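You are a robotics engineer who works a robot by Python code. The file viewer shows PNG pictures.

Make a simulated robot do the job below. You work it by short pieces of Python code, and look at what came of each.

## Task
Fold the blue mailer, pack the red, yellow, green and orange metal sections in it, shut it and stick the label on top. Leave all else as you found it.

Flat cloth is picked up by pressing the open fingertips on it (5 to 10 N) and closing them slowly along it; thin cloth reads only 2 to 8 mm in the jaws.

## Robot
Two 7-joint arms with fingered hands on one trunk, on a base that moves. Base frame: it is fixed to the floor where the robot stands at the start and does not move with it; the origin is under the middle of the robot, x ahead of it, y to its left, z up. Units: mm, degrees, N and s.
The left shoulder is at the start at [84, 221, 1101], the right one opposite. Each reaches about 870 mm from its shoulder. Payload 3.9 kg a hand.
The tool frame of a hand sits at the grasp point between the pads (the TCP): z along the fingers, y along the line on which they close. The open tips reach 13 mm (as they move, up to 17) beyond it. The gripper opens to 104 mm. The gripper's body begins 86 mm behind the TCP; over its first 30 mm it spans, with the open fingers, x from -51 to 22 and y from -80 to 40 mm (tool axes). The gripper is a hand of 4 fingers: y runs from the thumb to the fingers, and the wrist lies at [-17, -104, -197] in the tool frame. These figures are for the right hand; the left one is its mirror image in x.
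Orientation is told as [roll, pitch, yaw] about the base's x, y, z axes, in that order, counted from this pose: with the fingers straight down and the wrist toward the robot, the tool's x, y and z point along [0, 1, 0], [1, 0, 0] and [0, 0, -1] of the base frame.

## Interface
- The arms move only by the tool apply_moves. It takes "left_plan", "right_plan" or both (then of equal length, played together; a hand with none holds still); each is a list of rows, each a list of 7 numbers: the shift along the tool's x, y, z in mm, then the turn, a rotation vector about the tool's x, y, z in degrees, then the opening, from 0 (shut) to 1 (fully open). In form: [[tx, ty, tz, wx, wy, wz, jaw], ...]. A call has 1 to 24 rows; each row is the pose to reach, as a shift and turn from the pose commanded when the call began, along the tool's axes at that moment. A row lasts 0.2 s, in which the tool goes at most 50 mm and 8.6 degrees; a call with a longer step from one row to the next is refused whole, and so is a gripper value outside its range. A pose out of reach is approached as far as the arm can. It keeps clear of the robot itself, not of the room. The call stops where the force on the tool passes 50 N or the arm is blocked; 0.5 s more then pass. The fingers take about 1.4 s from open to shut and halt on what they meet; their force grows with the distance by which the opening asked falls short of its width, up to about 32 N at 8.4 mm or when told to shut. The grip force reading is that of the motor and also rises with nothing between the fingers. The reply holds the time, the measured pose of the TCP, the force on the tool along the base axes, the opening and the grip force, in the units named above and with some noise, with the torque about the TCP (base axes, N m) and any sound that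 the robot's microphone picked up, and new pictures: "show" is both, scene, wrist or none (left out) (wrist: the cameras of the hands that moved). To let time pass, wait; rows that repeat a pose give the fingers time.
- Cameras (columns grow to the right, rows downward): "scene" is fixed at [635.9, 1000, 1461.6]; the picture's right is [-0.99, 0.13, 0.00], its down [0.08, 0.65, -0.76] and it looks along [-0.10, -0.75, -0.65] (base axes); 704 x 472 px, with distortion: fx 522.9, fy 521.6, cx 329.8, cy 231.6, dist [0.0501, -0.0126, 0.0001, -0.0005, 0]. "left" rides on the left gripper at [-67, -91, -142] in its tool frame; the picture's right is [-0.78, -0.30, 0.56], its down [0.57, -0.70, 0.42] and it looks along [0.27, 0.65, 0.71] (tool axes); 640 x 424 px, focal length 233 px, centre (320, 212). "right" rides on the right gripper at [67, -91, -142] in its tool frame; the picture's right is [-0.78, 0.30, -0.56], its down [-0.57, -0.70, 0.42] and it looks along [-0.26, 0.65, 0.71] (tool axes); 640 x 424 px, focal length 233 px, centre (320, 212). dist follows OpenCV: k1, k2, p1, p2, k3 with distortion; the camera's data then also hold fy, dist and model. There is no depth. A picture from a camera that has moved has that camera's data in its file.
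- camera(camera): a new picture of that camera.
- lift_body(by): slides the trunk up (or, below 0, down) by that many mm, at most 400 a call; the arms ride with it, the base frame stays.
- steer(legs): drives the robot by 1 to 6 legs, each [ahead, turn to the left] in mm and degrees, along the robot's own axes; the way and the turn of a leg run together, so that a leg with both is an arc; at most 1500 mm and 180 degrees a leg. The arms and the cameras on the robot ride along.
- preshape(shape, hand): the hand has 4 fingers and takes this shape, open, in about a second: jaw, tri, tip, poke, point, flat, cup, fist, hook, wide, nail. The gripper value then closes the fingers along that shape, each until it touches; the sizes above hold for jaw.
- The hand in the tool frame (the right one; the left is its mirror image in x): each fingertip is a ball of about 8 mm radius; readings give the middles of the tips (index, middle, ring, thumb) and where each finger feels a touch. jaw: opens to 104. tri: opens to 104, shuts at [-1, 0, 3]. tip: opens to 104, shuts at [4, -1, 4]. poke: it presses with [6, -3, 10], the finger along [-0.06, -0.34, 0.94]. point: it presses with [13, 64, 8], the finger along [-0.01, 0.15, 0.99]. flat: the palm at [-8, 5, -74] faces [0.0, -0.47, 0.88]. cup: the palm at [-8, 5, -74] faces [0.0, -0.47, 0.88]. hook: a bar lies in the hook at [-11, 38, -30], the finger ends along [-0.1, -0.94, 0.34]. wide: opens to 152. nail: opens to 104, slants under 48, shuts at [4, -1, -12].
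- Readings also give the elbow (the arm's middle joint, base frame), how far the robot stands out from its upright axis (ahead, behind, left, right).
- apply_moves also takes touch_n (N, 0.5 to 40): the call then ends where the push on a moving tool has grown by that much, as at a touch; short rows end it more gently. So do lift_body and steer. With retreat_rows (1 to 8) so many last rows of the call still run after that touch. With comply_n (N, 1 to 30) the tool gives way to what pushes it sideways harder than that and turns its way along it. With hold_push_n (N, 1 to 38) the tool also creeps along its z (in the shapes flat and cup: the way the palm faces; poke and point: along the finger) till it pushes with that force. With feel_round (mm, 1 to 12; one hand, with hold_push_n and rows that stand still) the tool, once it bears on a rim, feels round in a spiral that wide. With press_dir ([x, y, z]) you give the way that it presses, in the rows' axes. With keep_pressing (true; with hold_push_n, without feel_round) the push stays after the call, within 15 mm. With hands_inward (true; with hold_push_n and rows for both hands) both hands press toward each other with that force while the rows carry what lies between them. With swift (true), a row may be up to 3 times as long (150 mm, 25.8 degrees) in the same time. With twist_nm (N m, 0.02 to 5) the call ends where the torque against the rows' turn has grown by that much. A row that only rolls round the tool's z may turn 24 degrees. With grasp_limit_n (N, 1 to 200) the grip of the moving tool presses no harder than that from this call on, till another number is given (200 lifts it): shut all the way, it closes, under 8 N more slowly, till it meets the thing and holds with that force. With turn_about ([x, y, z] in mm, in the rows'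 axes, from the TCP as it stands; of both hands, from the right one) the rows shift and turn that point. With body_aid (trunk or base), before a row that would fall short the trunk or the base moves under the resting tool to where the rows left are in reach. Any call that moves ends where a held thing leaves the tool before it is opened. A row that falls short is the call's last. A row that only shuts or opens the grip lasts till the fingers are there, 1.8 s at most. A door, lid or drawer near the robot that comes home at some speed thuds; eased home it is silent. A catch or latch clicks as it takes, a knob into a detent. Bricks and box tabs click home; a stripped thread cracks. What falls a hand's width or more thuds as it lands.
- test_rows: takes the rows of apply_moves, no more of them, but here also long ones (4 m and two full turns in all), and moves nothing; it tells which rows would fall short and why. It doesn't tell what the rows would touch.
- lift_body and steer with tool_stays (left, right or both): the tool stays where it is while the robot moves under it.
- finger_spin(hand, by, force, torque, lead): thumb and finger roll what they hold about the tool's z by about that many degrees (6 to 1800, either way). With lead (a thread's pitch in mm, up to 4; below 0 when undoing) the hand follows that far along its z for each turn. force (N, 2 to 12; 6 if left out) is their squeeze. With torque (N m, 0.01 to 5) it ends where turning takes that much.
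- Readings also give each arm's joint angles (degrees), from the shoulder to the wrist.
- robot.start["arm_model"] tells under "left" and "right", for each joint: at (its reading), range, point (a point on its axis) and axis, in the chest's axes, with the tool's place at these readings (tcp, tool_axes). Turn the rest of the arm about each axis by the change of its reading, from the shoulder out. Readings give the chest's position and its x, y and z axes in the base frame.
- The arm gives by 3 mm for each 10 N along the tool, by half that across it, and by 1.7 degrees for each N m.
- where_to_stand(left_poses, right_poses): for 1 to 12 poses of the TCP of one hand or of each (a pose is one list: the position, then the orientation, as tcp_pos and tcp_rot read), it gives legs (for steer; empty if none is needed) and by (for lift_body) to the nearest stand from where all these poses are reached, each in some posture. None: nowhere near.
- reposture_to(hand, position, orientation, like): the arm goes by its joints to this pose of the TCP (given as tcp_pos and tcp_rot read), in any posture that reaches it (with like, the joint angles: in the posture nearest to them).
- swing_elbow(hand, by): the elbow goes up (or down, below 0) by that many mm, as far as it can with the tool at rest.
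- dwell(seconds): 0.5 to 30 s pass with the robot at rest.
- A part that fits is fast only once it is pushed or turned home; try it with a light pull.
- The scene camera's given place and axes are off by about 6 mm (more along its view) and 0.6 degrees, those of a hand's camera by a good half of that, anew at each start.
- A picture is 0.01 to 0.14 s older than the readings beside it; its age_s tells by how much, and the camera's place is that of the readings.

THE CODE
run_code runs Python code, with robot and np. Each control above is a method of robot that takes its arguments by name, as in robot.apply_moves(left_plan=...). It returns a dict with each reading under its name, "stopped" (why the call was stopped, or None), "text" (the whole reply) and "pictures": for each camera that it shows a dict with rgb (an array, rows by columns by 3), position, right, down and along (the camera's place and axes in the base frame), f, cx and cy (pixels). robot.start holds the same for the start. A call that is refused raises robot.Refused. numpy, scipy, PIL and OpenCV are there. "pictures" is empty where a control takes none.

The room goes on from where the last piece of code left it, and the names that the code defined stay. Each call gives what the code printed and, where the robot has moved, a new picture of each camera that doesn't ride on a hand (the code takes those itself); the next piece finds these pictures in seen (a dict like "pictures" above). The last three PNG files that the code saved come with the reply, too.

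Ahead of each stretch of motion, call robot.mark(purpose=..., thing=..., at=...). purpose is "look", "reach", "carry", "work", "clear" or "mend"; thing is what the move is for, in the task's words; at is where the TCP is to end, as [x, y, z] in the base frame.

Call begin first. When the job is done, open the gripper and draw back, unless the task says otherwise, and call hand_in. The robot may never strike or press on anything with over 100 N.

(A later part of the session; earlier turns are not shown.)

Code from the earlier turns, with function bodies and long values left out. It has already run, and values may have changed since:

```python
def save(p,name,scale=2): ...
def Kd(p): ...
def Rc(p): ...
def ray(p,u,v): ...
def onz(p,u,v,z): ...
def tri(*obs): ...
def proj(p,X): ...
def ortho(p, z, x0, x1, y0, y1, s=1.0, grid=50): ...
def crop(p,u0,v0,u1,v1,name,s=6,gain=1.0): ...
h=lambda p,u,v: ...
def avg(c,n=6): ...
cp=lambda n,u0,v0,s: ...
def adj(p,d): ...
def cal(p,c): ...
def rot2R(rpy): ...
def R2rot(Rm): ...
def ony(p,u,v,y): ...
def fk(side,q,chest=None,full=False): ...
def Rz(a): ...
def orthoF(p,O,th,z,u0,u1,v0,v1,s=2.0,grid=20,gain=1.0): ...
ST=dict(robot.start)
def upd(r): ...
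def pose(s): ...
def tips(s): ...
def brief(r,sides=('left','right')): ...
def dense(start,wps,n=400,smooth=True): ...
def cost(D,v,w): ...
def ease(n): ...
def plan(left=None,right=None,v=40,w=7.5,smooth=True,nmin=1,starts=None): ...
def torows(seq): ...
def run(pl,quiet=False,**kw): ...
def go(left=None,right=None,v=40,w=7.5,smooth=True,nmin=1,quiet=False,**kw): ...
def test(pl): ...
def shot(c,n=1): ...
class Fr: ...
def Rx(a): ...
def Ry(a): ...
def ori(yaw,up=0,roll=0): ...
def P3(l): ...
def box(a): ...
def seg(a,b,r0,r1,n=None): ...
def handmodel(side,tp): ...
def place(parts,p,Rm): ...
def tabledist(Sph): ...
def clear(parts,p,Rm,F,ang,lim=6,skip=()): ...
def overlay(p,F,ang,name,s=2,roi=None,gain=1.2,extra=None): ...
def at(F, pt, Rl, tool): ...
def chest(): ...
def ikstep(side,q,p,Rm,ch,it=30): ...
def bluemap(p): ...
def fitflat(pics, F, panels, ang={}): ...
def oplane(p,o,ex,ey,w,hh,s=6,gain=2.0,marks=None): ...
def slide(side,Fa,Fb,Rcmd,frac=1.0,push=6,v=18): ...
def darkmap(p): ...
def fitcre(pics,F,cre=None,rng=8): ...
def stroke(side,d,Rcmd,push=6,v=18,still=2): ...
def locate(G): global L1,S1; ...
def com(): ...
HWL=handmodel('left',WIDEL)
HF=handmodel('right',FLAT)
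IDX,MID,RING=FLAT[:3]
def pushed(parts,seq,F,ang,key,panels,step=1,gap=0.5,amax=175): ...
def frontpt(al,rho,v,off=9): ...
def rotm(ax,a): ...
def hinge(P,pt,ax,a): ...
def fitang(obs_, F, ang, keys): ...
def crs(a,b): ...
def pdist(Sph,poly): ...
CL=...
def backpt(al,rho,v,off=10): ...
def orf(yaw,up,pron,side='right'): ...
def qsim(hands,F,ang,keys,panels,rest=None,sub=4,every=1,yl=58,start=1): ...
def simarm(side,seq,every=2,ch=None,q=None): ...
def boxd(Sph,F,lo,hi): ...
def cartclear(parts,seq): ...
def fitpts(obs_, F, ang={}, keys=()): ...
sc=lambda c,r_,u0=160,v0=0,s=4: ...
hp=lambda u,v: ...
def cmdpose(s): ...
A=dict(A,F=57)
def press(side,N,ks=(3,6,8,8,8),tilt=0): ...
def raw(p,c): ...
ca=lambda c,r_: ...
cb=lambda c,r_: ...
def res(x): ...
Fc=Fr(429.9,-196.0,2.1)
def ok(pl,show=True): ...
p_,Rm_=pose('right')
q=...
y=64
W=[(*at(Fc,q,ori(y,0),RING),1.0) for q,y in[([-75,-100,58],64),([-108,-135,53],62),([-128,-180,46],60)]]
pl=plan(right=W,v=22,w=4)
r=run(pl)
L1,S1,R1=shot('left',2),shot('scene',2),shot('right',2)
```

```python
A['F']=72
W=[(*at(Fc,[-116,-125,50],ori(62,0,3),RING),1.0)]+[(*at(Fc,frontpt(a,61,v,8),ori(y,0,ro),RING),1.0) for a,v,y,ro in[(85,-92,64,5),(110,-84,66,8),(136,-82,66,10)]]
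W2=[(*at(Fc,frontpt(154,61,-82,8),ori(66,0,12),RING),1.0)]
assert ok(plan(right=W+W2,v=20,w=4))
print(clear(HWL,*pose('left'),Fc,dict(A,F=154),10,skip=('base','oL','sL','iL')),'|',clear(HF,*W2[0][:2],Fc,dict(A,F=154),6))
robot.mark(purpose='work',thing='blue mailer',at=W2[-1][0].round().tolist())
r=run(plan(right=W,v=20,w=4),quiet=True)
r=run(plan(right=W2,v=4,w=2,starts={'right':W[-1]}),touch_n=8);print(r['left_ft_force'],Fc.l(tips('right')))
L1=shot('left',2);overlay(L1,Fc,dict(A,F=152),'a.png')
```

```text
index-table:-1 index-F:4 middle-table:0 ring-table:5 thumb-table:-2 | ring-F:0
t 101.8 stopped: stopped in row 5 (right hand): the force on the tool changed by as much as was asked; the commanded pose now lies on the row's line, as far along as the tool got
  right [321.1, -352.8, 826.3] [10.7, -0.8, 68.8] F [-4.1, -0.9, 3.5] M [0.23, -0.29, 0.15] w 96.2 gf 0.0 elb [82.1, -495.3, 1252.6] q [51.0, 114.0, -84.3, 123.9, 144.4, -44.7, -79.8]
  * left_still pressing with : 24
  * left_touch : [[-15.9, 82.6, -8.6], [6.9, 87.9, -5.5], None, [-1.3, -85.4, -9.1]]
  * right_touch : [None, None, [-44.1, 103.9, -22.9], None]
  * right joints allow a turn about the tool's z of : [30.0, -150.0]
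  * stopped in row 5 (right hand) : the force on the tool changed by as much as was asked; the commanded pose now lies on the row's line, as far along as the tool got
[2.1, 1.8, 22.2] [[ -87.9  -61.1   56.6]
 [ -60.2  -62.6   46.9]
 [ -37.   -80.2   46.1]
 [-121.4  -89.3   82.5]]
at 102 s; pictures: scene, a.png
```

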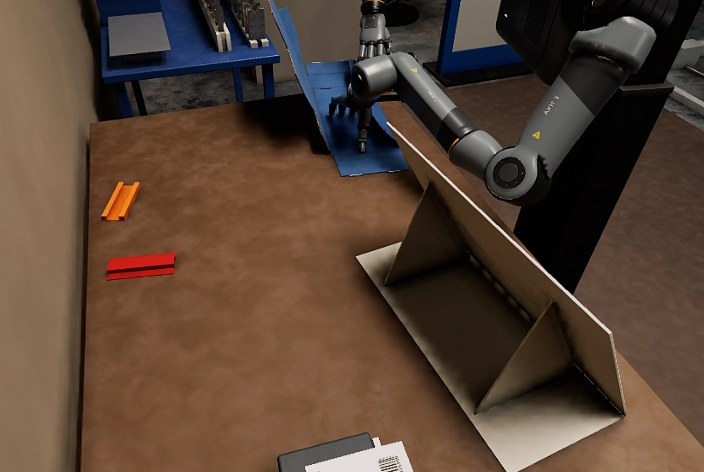

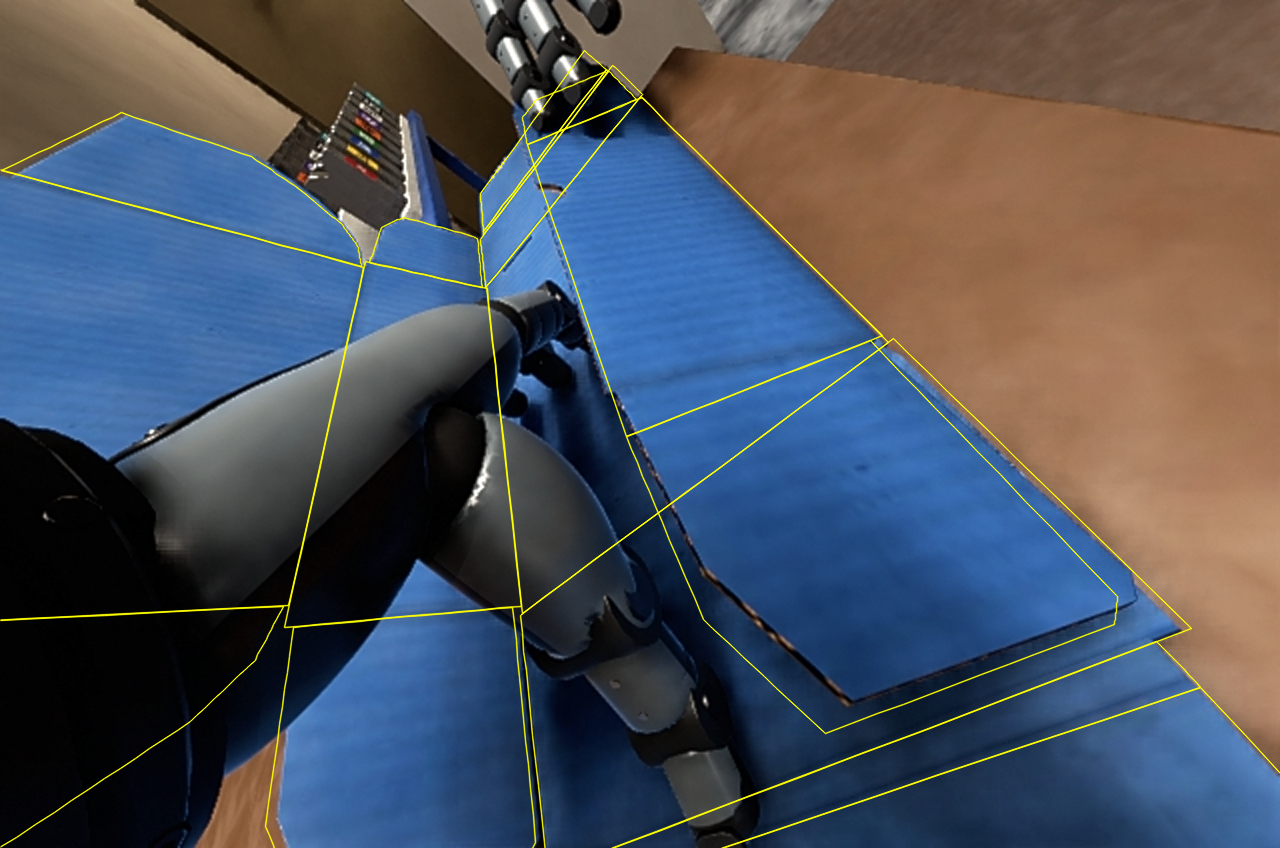

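```python
A['F']=76
def earpt(k,side,wall,ear,rho,h,off=9):
    s=1 if side=='L' else -1;kk=-1 if k=='F' else 1
    P_=np.array([[kk*(81.5+h),s*(121.5+rho),-off]],float)
    P_=hinge(P_,np.array([0,s*121.5,0.]),[s,0,0],ear)
    return hinge(P_,np.array([kk*81.5,0,0]),[0,-kk,0],wall)[0]
def tp(q,y,u,pr,T): return (*at(Fc,q,orf(y,u,pr),T),1.0)
E1=[tp([-75,-105,60],66,0,0,RING),tp([-104,-140,53],63,0,0,RING),tp([-112,-178,46],60,-4,0,RING)]
E1+=[tp(earpt('F','R',w,e,60,45),y,-8,0,RING) for w,e,y in[(86,12,62),(90,40,68),(88,65,76)]]
E1+=[tp(earpt('F','R',w,e,rho,45),y,-8,0,IDX) for w,e,y,rho in[(80,88,88,40),(74,112,96,54),(68,140,102,56)]]
E2=[tp([-20,-150,56],98,-8,5,IDX),tp([40,-205,52],90,-8,20,IDX),tp([100,-215,46],88,-8,40,IDX),tp([116,-185,42],90,-8,45,IDX)]
E2+=[tp(earpt('B','R',w,e,60,45),y,-8,pr,IDX) for w,e,y,pr in[(78,10,92,45),(84,35,92,40),(84,60,90,25)]]
E2+=[tp(earpt('B','R',w,e,rho,45),y,-8,pr,RING) for w,e,y,rho,pr in[(76,88,86,36,8),(68,112,82,52,0),(60,140,78,56,0)]]
pl=plan(right=E1+E2,v=20,w=5);print(len(pl['right']),ok(pl),cartclear(HF,pl['right']))
CL.update(F=200,B=200,eFR=80,eBR=80,lid=600,dR=300)
a,rest=qsim([(HF,pl['right'][6:])],Fc,dict(A,B=68,eFR=0),['F','B','eFR','eBR','dR'],['F','B','eFR','eBR','dR','lid','oR','base'],rest={'F':76,'B':68,'eFR':0,'eBR':0,'dR':16},sub=4,yl=64);print(rest)
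```

```text
50 True [102.  48.]
2 F=74 B=68 eFR=1 eBR=0 dR=15 | 0ring-eFR | tab 38
3 F=74 B=68 eFR=17 eBR=0 dR=15 | 0ring-eFR | tab 38
4 F=68 B=68 eFR=35 eBR=0 dR=15 | 0ring-eFR | tab 37
5 F=74 B=68 eFR=44 eBR=0 dR=15 | 0ring-eFR | tab 37
6 F=85 B=68 eFR=55 eBR=0 dR=15 | 0middle-eFR 0ring-eFR | tab 35
7 F=114 B=68 eFR=55 eBR=0 dR=15 | 0middle-eFR 0ring-eFR | tab 35
8 F=136 B=68 eFR=35 eBR=0 dR=15 | 0middle-eFR 0ring-eFR | tab 36
9 F=146 B=68 eFR=13 eBR=0 dR=15 | 0middle-eFR | tab 37
10 F=150 B=68 eFR=0 eBR=0 dR=15 | 0middle-F 0middle-eFR | tab 39
11 F=145 B=68 eFR=0 eBR=0 dR=15 | 0middle-F | tab 44
12 F=145 B=68 eFR=0 eBR=0 dR=15 | 0middle-F | tab 45
13 F=141 B=68 eFR=0 eBR=0 dR=15 | 0middle-F | tab 45
14 F=144 B=68 eFR=0 eBR=0 dR=15 | 0middle-F | tab 45
15 F=144 B=68 eFR=0 eBR=0 dR=15 | 0middle-F | tab 45
16 F=135 B=68 eFR=17 eBR=0 dR=15 | 0index-eFR | tab 45
17 F=127 B=68 eFR=31 eBR=0 dR=15 | 0index-eFR | tab 46
22 F=86 B=67 eFR=0 eBR=-1 dR=15 | 0ring-eBR | tab 85
24 F=86 B=66 eFR=0 eBR=-6 dR=15 | 0middle-eBR | tab 91
25 F=86 B=63 eFR=0 eBR=-13 dR=15 | 0middle-eBR | tab 93
26 F=86 B=60 eFR=0 eBR=-19 dR=15 | 0middle-eBR | tab 89
27 F=86 B=55 eFR=0 eBR=-25 dR=15 | 0middle-eBR | tab 76
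28 F=86 B=52 eFR=0 eBR=-24 dR=15 | 0middle-eBR | tab 66
29 F=86 B=60 eFR=0 eBR=-11 dR=15 | 0middle-eBR | tab 63
30 F=86 B=61 eFR=0 eBR=-6 dR=15 | 0ring-eBR | tab 61
31 F=86 B=67 eFR=0 eBR=0 dR=15 | 0ring-eBR | tab 59
43 F=86 B=67 eFR=0 eBR=0 dR=15 |  | tab 48
{'F': np.float64(86.3743766633882), 'B': np.float64(68.0), 'eFR': np.float64(0.0), 'eBR': np.float64(0.0), 'dR': np.float64(16.0)}
at 102 s; pictures: scene
```

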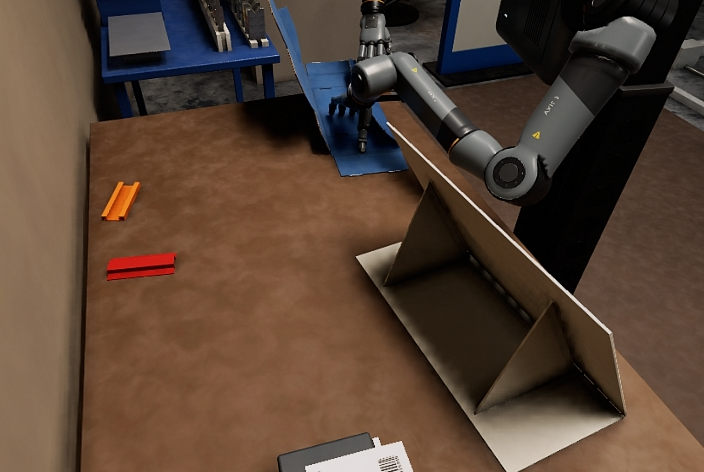

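```python
def qsim(hands,F,ang,keys,panels,rest=None,sub=4,yl=64,show=True,lims={}):
    a=dict(ang);rest=dict(rest or {k:ang.get(k,0) for k in keys});n=max(len(s) for _,s in hands);kk=np.array([CL[k]/243*.22 for k in keys])
    ears=[k for k in keys if k[0]=='e']
    for i in range(1,n):
        for f in np.arange(1,sub+1)/sub:
            Ss=[];nm=[]
            for j,(parts,seq) in enumerate(hands):
                A_,B_=seq[min(i-1,len(seq)-1)],seq[min(i,len(seq)-1)]
                for k,v in parts.items():
                    Ss.append(np.c_[F.l((v[:,:3]@A_[1].T+A_[0])*(1-f)+(v[:,:3]@B_[1].T+B_[0])*f),v[:,3]+1.2]);nm+=['%d%s'%(j,k)]*len(v)
            Sph=np.concatenate(Ss);B=box(a);near={k:np.where(pdist(Sph,B[k])<22)[0] for k in panels};near={k:v for k,v in near.items() if len(v)}
            r0=np.array([rest[k] for k in keys])
            def res(x):
                b=dict(a);b.update(zip(keys,x));B=box(b)
                return np.concatenate([np.sqrt(kk)*np.radians(x-r0),[min(B[k][1][2],0)*.15 for k in ears]]+[np.minimum(pdist(Sph[ix],B[k]),0)*.15 for k,ix in near.items()])
            x=np.array([a.get(k,0.) for k in keys],float);lo=np.array([lims.get(k,(-30,141))[0] for k in keys]);hi=np.array([lims.get(k,(-30,141))[1] for k in keys])
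            for it in range(10):
                r_=res(x);J=np.array([(res(x+e*.05)-r_)/.05 for e in np.eye(len(x))]).T
                g=J.T@r_;J[:,((x>=hi)&(g<0))|((x<=lo)&(g>0))]=0
                dx=-np.linalg.solve(J.T@J+1e-6*np.eye(len(x)),J.T@r_);dx*=min(1,2.5/max(abs(dx).max(),1e-9))
                st=1
                while st>.02 and (res(np.clip(x+dx*st,lo,hi))**2).sum()>(r_**2).sum(): st/=2.5
                x=np.clip(x+dx*st,lo,hi)
                if abs(dx*st).max()<.03:break
            a.update(zip(keys,x))
            for k in keys: rest[k]=np.clip(rest[k],a[k]-yl,a[k]+yl)
        B=box(a);c=sorted({nm[j]+'-'+k for k,ix in near.items() for j in ix[pdist(Sph[ix],B[k])<.3]})
        pen=min([pdist(Sph[ix],B[k]).min() for k,ix in near.items()]+[0])
        tb=tabledist(np.c_[F.w(Sph[:,:3]),Sph[:,3]-1.2][[m[0]=='0' for m in nm]]).min()
        if show and (c or tb<10 or i==n-1): print(i,' '.join('%s=%d'%(k,a[k]) for k in keys),'|',' '.join(c),'| tab %.0f'%tb,('pen %.1f'%pen if pen<-.7 else ''))
    return a,{k:round(float(v)) for k,v in rest.items()}
CL.update(eFR=70,eBR=70,eFL=70,eBL=70)
E1=[tp([-75,-105,60],66,0,0,RING),tp([-104,-140,50],63,0,0,RING),tp([-108,-180,36],60,-4,0,RING)]
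E1+=[tp(earpt('F','R',w,e,rho,32),y,-8,0,T) for w,e,y,rho,T in[(84,14,62,62,RING),(89,38,68,64,RING),(88,62,80,58,MID),(81,88,92,64,MID),(75,114,100,52,IDX),(69,138,104,56,IDX)]]
E2=[tp([-28,-125,48],100,-8,0,IDX),tp([0,-185,48],94,-8,10,IDX),tp([50,-226,46],88,-8,25,IDX),tp([104,-224,40],86,-8,40,IDX),tp([113,-188,33],88,-8,45,IDX)]
E2+=[tp(earpt('B','R',w,e,rho,32),y,-8,pr,T) for w,e,y,pr,rho,T in[(76,12,92,45,62,IDX),(82,38,94,40,62,IDX),(81,62,92,22,58,MID),(73,88,86,6,64,MID),(66,114,80,0,52,RING),(60,138,76,0,56,RING)]]
pl=plan(right=E1+E2,v=20,w=5);print(len(pl['right']),ok(pl),cartclear(HF,pl['right']))
a,rest=qsim([(HF,pl['right'][6:])],Fc,dict(A,B=68,eFR=0),['F','B','eFR','eBR','dR'],['F','B','eFR','eBR','dR','lid','oR','base'],rest={'F':76,'B':68,'eFR':0,'eBR':0,'dR':16},sub=4);print(rest)
```

```text
52 True [93. 42.]
2 F=74 B=68 eFR=1 eBR=0 dR=16 | 0ring-eFR | tab 29 
3 F=77 B=68 eFR=15 eBR=0 dR=16 | 0ring-eFR | tab 28 
4 F=74 B=68 eFR=31 eBR=0 dR=16 | 0ring-eFR | tab 28 
5 F=74 B=68 eFR=43 eBR=0 dR=16 | 0ring-eFR | tab 28 
6 F=79 B=68 eFR=51 eBR=0 dR=16 | 0ring-eFR | tab 30 
7 F=81 B=68 eFR=57 eBR=0 dR=16 | 0middle-eFR | tab 33 
8 F=80 B=68 eFR=64 eBR=0 dR=16 | 0middle-eFR | tab 36 
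9 F=78 B=68 eFR=73 eBR=0 dR=16 | 0middle-eFR | tab 36 
10 F=76 B=68 eFR=85 eBR=0 dR=16 | 0middle-eFR | tab 36 
11 F=75 B=68 eFR=96 eBR=0 dR=16 | 0middle-eFR | tab 34 
12 F=74 B=68 eFR=108 eBR=0 dR=16 | 0middle-eFR | tab 32 
13 F=71 B=68 eFR=121 eBR=0 dR=16 | 0index-eFR 0middle-eFR | tab 32 
14 F=72 B=68 eFR=139 eBR=0 dR=16 | 0index-eFR | tab 33 
15 F=72 B=68 eFR=118 eBR=0 dR=16 | 0middle-eFR | tab 34 
16 F=73 B=68 eFR=99 eBR=0 dR=16 | 0index-eFR | tab 35 
17 F=76 B=68 eFR=83 eBR=0 dR=16 | 0index-eFR | tab 36 
29 F=76 B=68 eFR=75 eBR=2 dR=16 | 0index-eBR | tab 65 
30 F=76 B=72 eFR=75 eBR=14 dR=16 | 0index-eBR | tab 58 
31 F=76 B=79 eFR=75 eBR=25 dR=16 | 0index-eBR | tab 53 
32 F=76 B=80 eFR=75 eBR=41 dR=16 | 0middle-eBR | tab 49 
33 F=76 B=78 eFR=75 eBR=54 dR=16 | 0middle-eBR | tab 48 
34 F=76 B=75 eFR=75 eBR=59 dR=16 | 0middle-eBR | tab 48 
35 F=76 B=72 eFR=75 eBR=61 dR=16 | 0middle-eBR | tab 48 
36 F=76 B=71 eFR=75 eBR=64 dR=16 | 0middle-eBR | tab 48 
37 F=76 B=71 eFR=75 eBR=69 dR=16 | 0middle-eBR | tab 47 
38 F=76 B=70 eFR=75 eBR=75 dR=16 | 0middle-eBR | tab 46 
39 F=76 B=69 eFR=75 eBR=81 dR=16 | 0middle-eBR | tab 46 
40 F=76 B=68 eFR=75 eBR=87 dR=16 | 0middle-eBR | tab 45 
41 F=76 B=66 eFR=75 eBR=97 dR=16 | 0middle-eBR | tab 42 
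42 F=76 B=66 eFR=76 eBR=107 dR=16 | 0middle-eBR 0thumb-eFR | tab 39 
43 F=75 B=65 eFR=95 eBR=120 dR=16 | 0middle-eBR 0thumb-eFR | tab 38 
44 F=73 B=59 eFR=107 eBR=131 dR=16 | 0ring-eBR 0thumb-eFR | tab 38 
45 F=72 B=58 eFR=111 eBR=137 dR=16 | 0ring-eBR 0thumb-eFR | tab 38 
{'F': 76, 'B': 68, 'eFR': 76, 'eBR': 74, 'dR': 16}
at 102 s; pictures: scene
```

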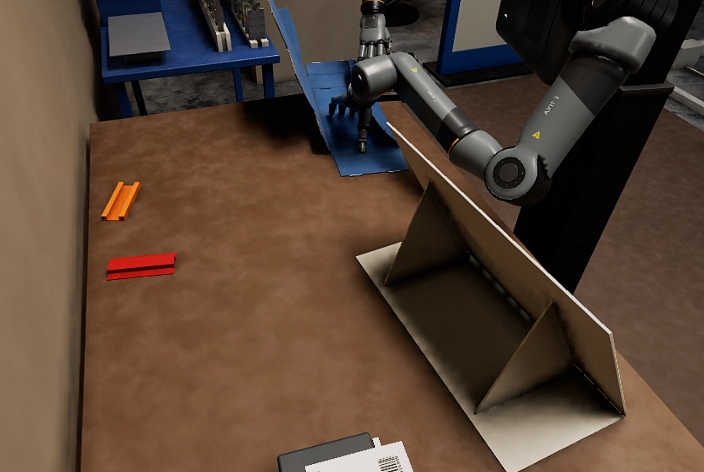

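```python
c0=cmdpose('right')
pl=plan(right=E1,v=20,w=5,starts={'right':c0});assert ok(pl)
robot.mark(purpose='work',thing='blue mailer',at=E1[-1][0].round().tolist())
r=run(pl);print(Fc.l(tips('right')),r['left_ft_force'])
L1,R1=shot('left',2),shot('right',2)
overlay(L1,Fc,dict(A,F=72,eFR=138),'a.png',s=4,roi=(180,0,500,220));overlay(R1,Fc,dict(A,F=72,eFR=138),'b.png',gain=1.5)
```

```text
t 106.5 stopped: None
  right [423.5, -375.5, 832.8] [0.4, 8.0, 105.5] F [0.9, -0.6, 0.4] M [-0.02, 0.0, 0.01] w 96.2 gf 0.0 elb [158.1, -498.4, 1203.3] q [55.4, 96.0, -75.5, 109.2, 125.4, -64.4, -93.6]
  * left_still pressing with : 24
  * left_touch : [[-15.8, 82.1, -8.6], [7.6, 87.3, -6.0], None, [-1.0, -85.4, -9.1]]
  * right_touch : [[22.3, 103.0, -22.9], None, None, None]
  * right joints allow a turn about the tool's z of : [50.0, -130.0]
[[ -50.8  -88.1   45.4]
 [ -26.9  -73.3   39.5]
 [   2.   -76.7   41.4]
 [ -66.8 -128.1   73.5]] [-1.4, 2.8, 26.0]
at 107 s; pictures: scene, a.png, b.png
```

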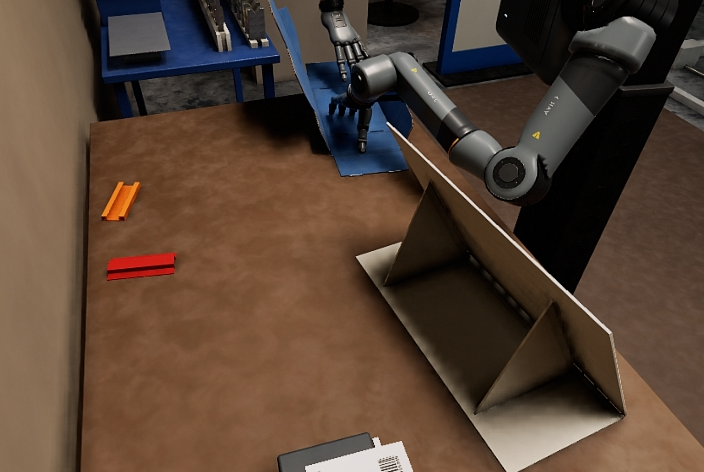

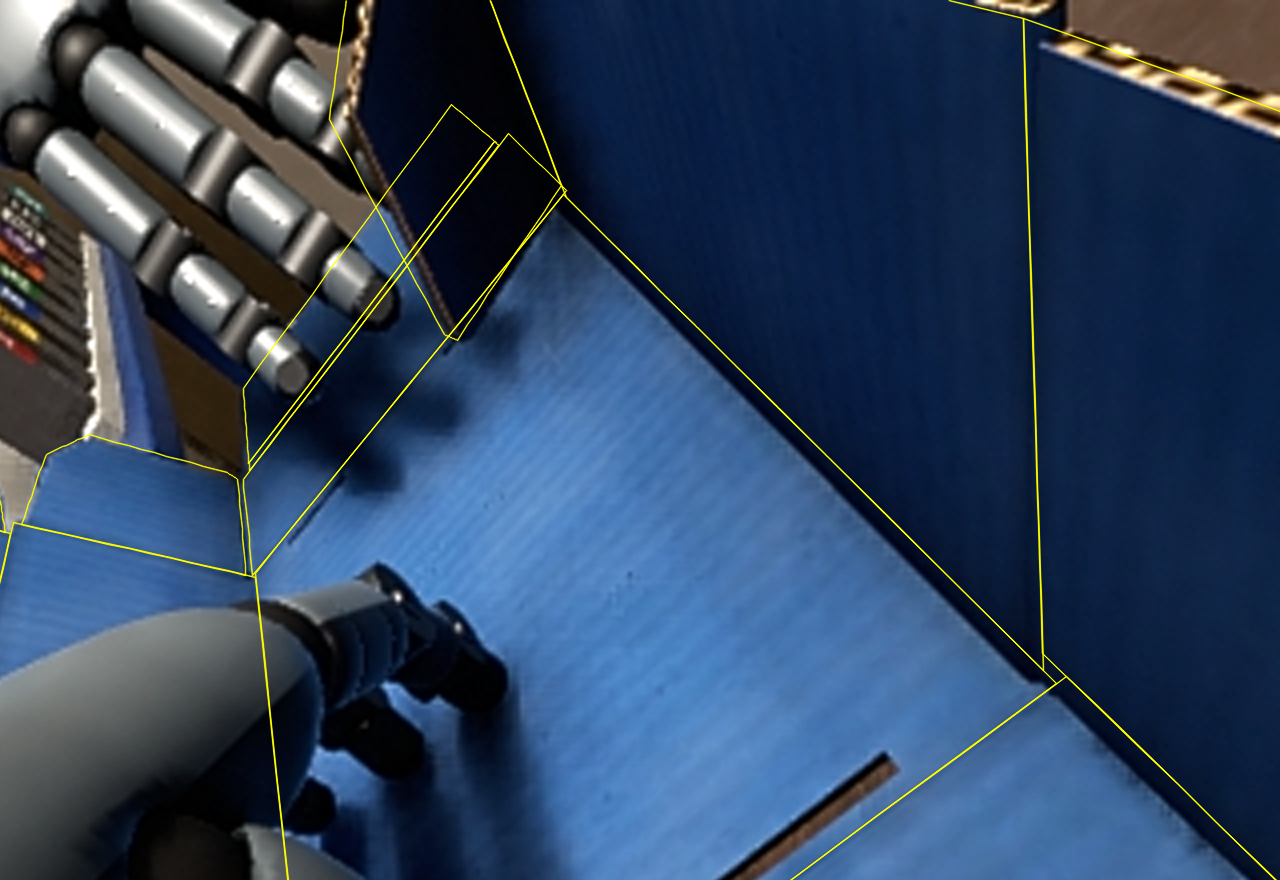

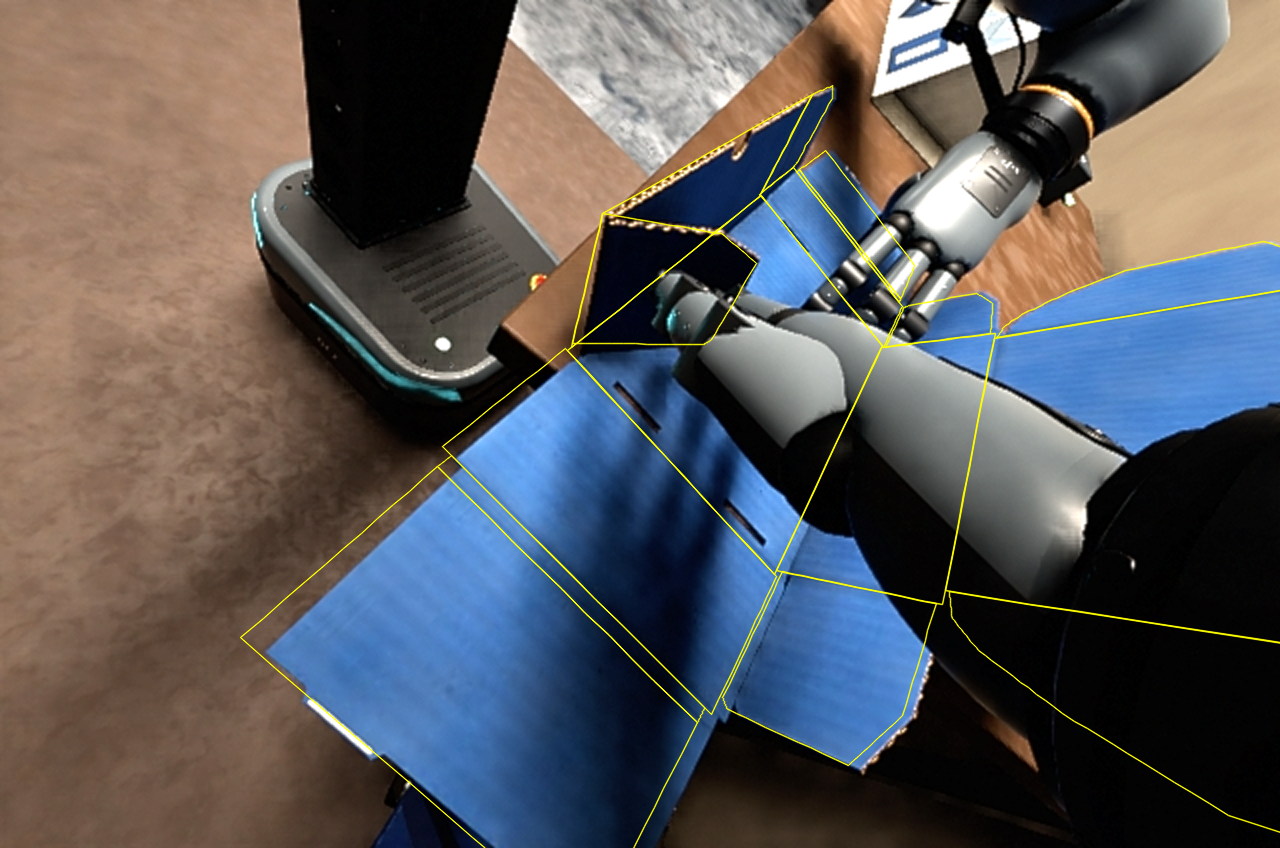

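```python
pl=plan(right=E2,v=22,w=5);assert ok(pl)
robot.mark(purpose='work',thing='blue mailer',at=E2[-1][0].round().tolist())
r=run(pl);print(Fc.l(tips('right')),r['left_ft_force'])
L1,R1=shot('left',2),shot('right',2)
A2=dict(A,F=73,eFR=108,B=60,eBR=137)
overlay(L1,Fc,A2,'a.png',s=4,roi=(120,0,440,220));overlay(R1,Fc,A2,'b.png',gain=1.5)
```

```text
t 113.7 stopped: None
  right [432.4, -366.6, 836.9] [0.2, 8.0, 78.6] F [-0.1, -1.1, -0.3] M [0.05, -0.02, 0.0] w 0.0 gf 0.2 elb [137.9, -500.4, 1222.2] q [52.3, 100.9, -74.5, 114.9, 123.6, -49.0, -69.6]
  * left_still pressing with : 24
  * left_touch : [[-15.9, 82.3, -9.4], [7.3, 89.3, -6.0], None, [-0.6, -84.9, -8.5]]
  * right_touch : [None, None, [-44.3, 102.8, -20.9], None]
  * right joints allow a turn about the tool's z of : [30.0, -150.0]
[[   2.1  -71.9   49.5]
 [  32.1  -69.5   43.6]
 [  56.3  -85.3   46.9]
 [ -30.3 -100.3   78.4]] [-0.3, 3.4, 24.9]
at 114 s; pictures: scene, a.png, b.png
```

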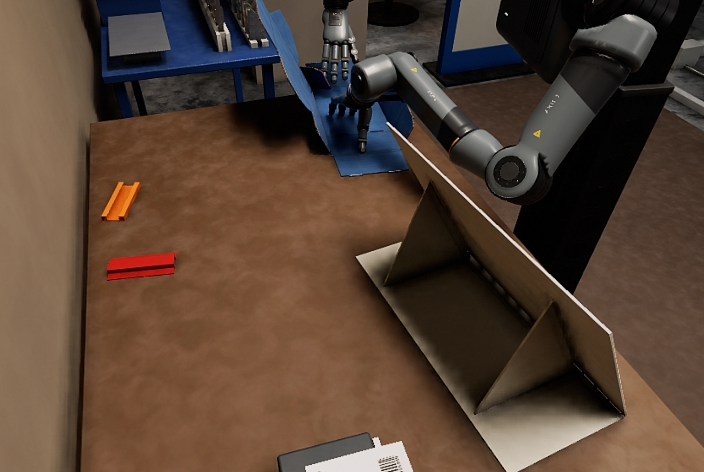

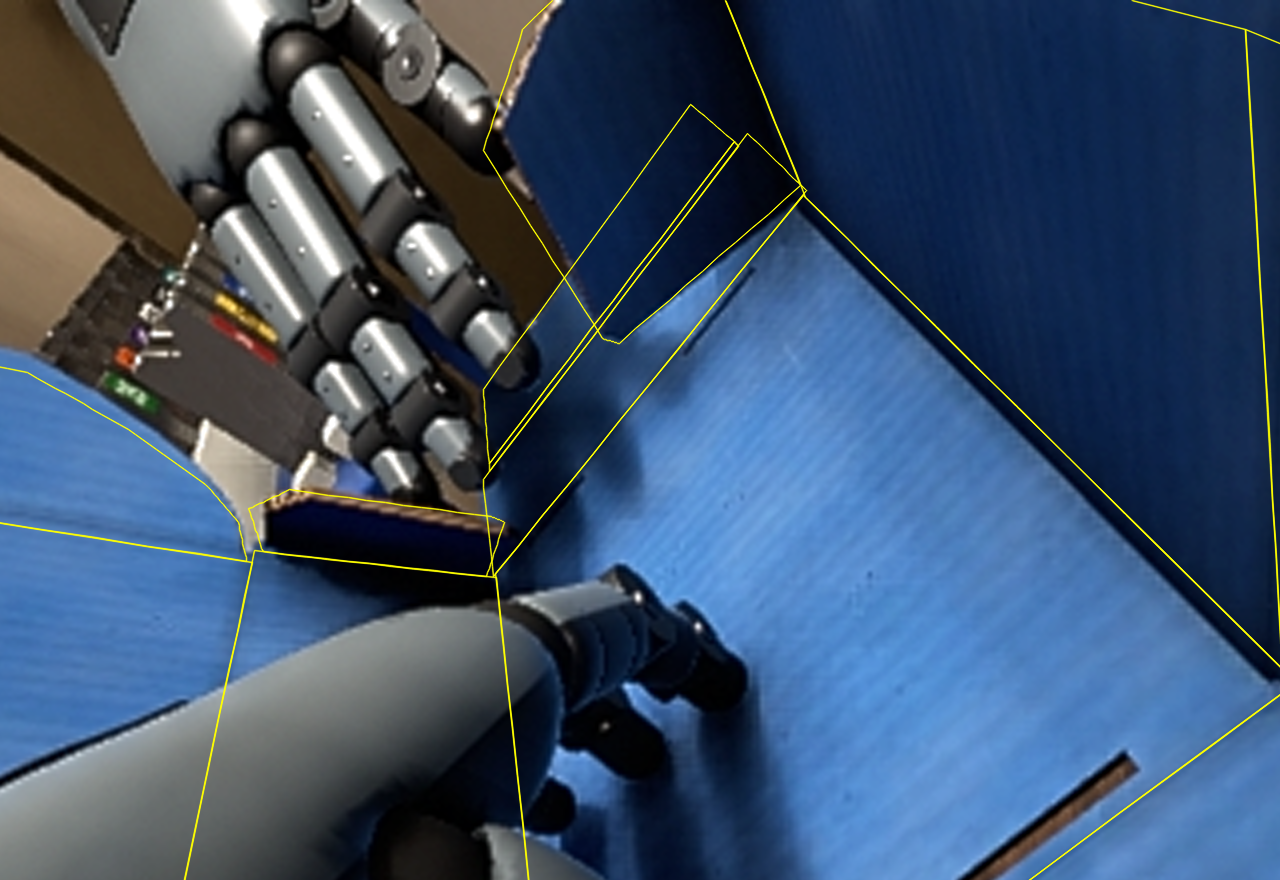

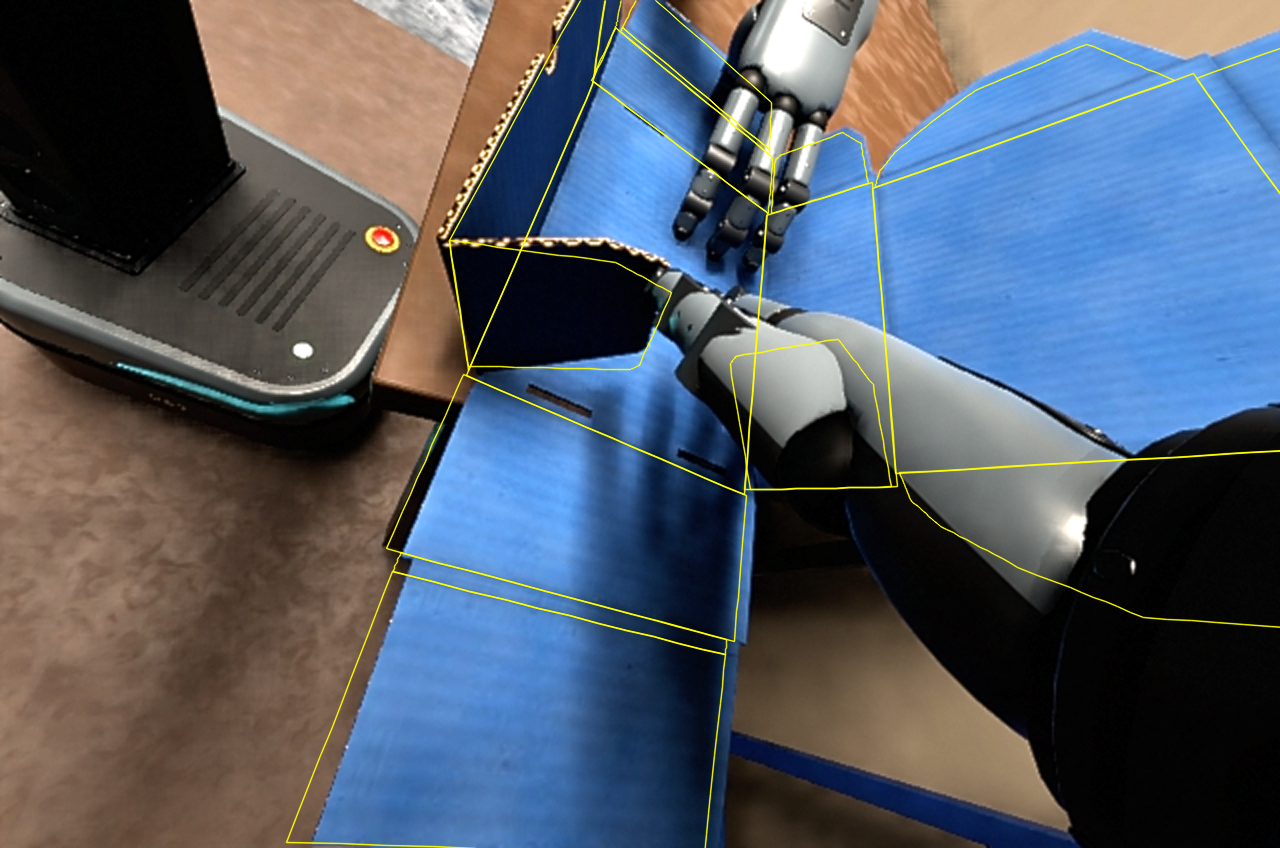

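```python
import inspect
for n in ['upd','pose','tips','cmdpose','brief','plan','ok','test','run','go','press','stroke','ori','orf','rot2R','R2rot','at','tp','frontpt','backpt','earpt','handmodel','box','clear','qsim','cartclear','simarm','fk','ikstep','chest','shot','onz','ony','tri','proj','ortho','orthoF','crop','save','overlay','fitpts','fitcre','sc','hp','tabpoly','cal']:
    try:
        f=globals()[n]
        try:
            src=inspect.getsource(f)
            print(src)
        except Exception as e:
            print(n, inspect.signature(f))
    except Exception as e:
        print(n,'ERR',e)
print(A)
pS=shot('scene',1); pR=shot('right',1); pL=shot('left',1)
```

```text
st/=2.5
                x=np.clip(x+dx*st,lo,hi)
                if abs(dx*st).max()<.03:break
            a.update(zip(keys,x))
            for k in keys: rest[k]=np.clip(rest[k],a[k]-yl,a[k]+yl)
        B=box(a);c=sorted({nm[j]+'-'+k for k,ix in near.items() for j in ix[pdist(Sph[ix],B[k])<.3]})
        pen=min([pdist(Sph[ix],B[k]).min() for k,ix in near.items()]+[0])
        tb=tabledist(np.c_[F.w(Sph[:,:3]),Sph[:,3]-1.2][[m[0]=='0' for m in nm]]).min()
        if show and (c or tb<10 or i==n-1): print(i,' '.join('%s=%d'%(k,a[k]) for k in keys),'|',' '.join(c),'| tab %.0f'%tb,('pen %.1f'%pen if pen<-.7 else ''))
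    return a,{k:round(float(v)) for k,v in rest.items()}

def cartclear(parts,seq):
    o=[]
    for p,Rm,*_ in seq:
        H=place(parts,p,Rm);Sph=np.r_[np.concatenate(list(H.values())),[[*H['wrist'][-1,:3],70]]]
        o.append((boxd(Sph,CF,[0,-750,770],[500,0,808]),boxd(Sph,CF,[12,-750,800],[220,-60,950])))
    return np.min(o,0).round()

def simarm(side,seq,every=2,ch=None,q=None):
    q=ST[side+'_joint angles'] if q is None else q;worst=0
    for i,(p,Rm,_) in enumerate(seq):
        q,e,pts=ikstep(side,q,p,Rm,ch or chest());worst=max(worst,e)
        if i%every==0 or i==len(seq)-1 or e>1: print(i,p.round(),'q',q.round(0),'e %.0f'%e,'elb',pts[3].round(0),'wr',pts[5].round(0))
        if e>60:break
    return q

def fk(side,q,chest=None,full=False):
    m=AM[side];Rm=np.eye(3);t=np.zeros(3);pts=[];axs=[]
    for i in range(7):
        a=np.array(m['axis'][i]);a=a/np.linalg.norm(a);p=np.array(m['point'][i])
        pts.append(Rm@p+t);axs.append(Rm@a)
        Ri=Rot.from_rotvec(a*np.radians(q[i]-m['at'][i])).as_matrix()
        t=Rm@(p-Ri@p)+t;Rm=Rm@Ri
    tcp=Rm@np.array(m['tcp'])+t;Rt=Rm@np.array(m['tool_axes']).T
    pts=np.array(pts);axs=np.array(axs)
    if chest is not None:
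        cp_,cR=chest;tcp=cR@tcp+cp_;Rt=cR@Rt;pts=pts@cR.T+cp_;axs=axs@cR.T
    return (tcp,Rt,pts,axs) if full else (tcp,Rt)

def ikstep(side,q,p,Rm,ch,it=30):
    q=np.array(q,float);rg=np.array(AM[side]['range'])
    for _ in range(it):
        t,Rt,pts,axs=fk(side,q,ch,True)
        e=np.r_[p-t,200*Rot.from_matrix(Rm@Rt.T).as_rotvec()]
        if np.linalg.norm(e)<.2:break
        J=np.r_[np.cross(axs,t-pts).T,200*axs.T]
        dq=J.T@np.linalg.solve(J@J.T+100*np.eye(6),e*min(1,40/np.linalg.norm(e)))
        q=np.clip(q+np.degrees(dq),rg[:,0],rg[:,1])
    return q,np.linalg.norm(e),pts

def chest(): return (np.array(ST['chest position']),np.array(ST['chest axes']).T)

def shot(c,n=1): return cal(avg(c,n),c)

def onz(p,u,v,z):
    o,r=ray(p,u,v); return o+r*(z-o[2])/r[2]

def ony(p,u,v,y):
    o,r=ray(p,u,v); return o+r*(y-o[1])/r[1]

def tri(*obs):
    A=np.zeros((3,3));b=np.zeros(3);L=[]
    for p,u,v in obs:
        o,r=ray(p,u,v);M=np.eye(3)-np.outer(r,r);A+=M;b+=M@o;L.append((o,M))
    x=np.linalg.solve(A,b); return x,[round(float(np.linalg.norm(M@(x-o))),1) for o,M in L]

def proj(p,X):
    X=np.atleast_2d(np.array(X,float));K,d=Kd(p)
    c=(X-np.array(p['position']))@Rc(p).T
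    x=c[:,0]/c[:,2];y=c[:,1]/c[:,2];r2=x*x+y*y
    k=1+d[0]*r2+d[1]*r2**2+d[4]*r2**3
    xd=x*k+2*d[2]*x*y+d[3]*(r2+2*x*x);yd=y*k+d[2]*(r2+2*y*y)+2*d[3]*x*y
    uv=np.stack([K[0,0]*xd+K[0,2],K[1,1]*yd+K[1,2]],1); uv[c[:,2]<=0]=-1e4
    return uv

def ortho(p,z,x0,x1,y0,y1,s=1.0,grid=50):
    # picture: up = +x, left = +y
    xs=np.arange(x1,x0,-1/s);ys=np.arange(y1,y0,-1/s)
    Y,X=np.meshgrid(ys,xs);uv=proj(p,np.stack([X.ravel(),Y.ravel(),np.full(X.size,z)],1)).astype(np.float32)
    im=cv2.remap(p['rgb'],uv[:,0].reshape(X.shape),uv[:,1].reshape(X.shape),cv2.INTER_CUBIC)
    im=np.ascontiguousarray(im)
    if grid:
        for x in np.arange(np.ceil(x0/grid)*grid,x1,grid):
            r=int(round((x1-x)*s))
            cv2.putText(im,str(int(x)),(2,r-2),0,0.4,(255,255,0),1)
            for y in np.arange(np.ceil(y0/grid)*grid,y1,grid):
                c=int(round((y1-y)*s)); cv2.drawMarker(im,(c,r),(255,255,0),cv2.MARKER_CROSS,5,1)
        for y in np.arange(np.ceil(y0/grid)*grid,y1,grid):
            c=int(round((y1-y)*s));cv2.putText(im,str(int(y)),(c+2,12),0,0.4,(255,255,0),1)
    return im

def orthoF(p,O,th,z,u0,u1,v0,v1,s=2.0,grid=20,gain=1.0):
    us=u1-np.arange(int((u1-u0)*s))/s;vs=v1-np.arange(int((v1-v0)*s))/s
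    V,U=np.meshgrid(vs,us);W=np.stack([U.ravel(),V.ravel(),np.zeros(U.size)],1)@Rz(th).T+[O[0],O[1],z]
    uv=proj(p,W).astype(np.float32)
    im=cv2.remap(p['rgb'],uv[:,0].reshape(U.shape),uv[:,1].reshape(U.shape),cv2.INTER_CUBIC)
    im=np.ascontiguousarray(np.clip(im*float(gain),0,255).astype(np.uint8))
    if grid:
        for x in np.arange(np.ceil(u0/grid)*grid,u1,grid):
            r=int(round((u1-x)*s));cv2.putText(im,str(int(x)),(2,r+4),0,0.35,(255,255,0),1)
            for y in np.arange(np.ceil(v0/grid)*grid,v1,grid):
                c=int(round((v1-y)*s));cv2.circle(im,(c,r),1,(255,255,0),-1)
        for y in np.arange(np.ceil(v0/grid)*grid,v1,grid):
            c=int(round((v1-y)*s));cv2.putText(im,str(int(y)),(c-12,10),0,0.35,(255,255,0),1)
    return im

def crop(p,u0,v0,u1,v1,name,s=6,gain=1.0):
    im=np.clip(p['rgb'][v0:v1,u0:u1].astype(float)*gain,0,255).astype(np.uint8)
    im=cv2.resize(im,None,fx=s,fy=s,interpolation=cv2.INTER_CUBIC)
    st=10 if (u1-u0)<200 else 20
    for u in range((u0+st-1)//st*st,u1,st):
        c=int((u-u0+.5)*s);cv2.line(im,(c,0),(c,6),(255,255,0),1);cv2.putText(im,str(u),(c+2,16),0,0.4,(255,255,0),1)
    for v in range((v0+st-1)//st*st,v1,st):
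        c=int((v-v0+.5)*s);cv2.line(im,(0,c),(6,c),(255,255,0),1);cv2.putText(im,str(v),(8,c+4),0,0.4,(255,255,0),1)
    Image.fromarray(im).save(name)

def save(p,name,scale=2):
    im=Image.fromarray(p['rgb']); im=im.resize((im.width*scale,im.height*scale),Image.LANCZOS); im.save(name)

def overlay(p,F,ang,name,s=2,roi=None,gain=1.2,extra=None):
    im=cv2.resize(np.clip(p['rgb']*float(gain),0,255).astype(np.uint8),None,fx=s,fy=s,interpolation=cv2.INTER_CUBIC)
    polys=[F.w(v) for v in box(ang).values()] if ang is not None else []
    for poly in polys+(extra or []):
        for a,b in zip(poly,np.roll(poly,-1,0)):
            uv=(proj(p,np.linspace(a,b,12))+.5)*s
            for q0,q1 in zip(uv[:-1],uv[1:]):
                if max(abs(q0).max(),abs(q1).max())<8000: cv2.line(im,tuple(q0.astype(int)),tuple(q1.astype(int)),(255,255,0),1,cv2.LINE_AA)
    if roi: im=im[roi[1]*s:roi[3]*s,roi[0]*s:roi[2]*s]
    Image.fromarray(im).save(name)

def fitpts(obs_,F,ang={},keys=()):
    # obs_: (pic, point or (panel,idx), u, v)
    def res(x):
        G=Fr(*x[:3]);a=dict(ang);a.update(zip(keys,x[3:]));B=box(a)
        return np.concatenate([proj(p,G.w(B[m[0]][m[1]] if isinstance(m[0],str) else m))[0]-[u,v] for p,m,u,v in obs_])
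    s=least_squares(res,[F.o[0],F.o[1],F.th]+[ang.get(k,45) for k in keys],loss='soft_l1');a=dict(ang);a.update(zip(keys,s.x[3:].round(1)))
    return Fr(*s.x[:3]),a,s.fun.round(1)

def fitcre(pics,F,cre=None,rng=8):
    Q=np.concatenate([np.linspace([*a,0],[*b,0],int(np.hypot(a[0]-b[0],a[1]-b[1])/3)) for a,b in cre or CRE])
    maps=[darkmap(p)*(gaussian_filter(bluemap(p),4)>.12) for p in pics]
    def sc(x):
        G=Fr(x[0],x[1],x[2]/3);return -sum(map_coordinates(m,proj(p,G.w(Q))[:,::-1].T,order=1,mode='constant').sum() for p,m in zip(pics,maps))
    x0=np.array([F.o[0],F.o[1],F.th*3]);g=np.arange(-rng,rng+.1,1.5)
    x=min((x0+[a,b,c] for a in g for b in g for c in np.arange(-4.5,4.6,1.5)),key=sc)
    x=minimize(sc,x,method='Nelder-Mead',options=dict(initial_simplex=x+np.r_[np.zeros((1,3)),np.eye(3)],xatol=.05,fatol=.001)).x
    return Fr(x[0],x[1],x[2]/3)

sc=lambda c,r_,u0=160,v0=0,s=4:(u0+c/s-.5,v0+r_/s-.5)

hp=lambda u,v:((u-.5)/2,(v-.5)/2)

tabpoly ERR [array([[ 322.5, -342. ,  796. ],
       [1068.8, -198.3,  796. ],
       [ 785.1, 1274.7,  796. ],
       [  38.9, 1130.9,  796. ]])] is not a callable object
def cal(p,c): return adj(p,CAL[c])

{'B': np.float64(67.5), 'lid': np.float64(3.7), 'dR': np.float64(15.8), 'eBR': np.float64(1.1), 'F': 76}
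at 114 s; pictures: none, as the robot has not moved
```

```python
print(CL); print(E1); print(E2)
save(pS,'s.png',2); save(pR,'r.png',2); save(pL,'l.png',2)
```

```text
{'F': 200, 'B': 200, 'lid': 600, 'T': 218, 'eFR': 70, 'eFL': 70, 'eBR': 70, 'eBL': 70, 'dR': 300, 'dL': 150, 'oR': 163, 'oL': 163, 'iR': 80, 'iL': 80}
[(array([ 285.8, -378.5,  833.7]), array([[-0.9,  0.4,  0. ],
       [ 0.4,  0.9,  0. ],
       [ 0. ,  0. , -1. ]]), 1.0), (array([ 254.3, -410.6,  823.7]), array([[-0.9,  0.4,  0. ],
       [ 0.4,  0.9,  0. ],
       [ 0. ,  0. , -1. ]]), 1.0), (array([ 247.5, -447.9,  816.5]), array([[-0.9,  0.5, -0. ],
       [ 0.5,  0.9, -0.1],
       [ 0. , -0.1, -1. ]]), 1.0), (array([ 279. , -454.3,  819.9]), array([[-0.9,  0.4, -0.1],
       [ 0.4,  0.9, -0.1],
       [ 0. , -0.1, -1. ]]), 1.0), (array([ 315.6, -454.7,  819.9]), array([[-0.9,  0.3, -0. ],
       [ 0.3,  0.9, -0.1],
       [ 0. , -0.1, -1. ]]), 1.0), (array([ 374.1, -459.1,  827. ]), array([[-1. ,  0.1, -0. ],
       [ 0.1,  1. , -0.1],
       [ 0. , -0.1, -1. ]]), 1.0), (array([ 407.7, -437.8,  834.9]), array([[-1. , -0.1,  0. ],
       [-0.1,  1. , -0.1],
       [ 0. , -0.1, -1. ]]), 1.0), (array([ 430.8, -398.9,  830.9]), array([[-1. , -0.2,  0. ],
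       [-0.2,  1. , -0.1],
       [ 0. , -0.1, -1. ]]), 1.0), (array([ 424.9, -373.9,  832.4]), array([[-1. , -0.3,  0. ],
       [-0.3,  1. , -0.1],
       [ 0. , -0.1, -1. ]]), 1.0)]
[(array([ 443.7, -414.9,  834.7]), array([[-1. , -0.2,  0. ],
       [-0.2,  1. , -0.1],
       [ 0. , -0.1, -1. ]]), 1.0), (array([ 477.7, -472.5,  837.4]), array([[-1. , -0.2,  0.1],
       [-0.2,  1. , -0.1],
       [-0.1, -0.1, -1. ]]), 1.0), (array([ 538.6, -507.2,  842.3]), array([[-0.9, -0.3,  0.3],
       [-0.3,  0.9, -0.1],
       [-0.3, -0.2, -0.9]]), 1.0), (array([ 605.7, -493.7,  846.1]), array([[-0.8, -0.4,  0.5],
       [-0.5,  0.9, -0. ],
       [-0.4, -0.2, -0.9]]), 1.0), (array([ 620.3, -450.6,  843. ]), array([[-0.7, -0.5,  0.5],
       [-0.5,  0.8,  0. ],
       [-0.5, -0.3, -0.9]]), 1.0), (array([ 597.2, -442.5,  842. ]), array([[-0.7, -0.5,  0.5],
       [-0.6,  0.8,  0.1],
       [-0.5, -0.3, -0.9]]), 1.0), (array([ 565.3, -437.8,  842.1]), array([[-0.7, -0.5,  0.5],
       [-0.6,  0.8,  0. ],
       [-0.4, -0.2, -0.9]]), 1.0), (array([ 504.9, -455.5,  833.6]), array([[-0.9, -0.3,  0.3],
       [-0.4,  0.9, -0.1],
       [-0.2, -0.2, -1. ]]), 1.0), (array([ 458.9, -435.7,  842.1]), array([[-1. , -0. ,  0.1],
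       [-0. ,  1. , -0.1],
       [-0.1, -0.1, -1. ]]), 1.0), (array([ 428.6, -395.4,  837.4]), array([[-1. ,  0.1, -0. ],
       [ 0.1,  1. , -0.1],
       [ 0. , -0.1, -1. ]]), 1.0), (array([ 432.9, -368.4,  837.2]), array([[-1. ,  0.2, -0. ],
       [ 0.2,  1. , -0.1],
       [ 0. , -0.1, -1. ]]), 1.0)]
at 114 s; pictures: s.png, r.png, l.png
```

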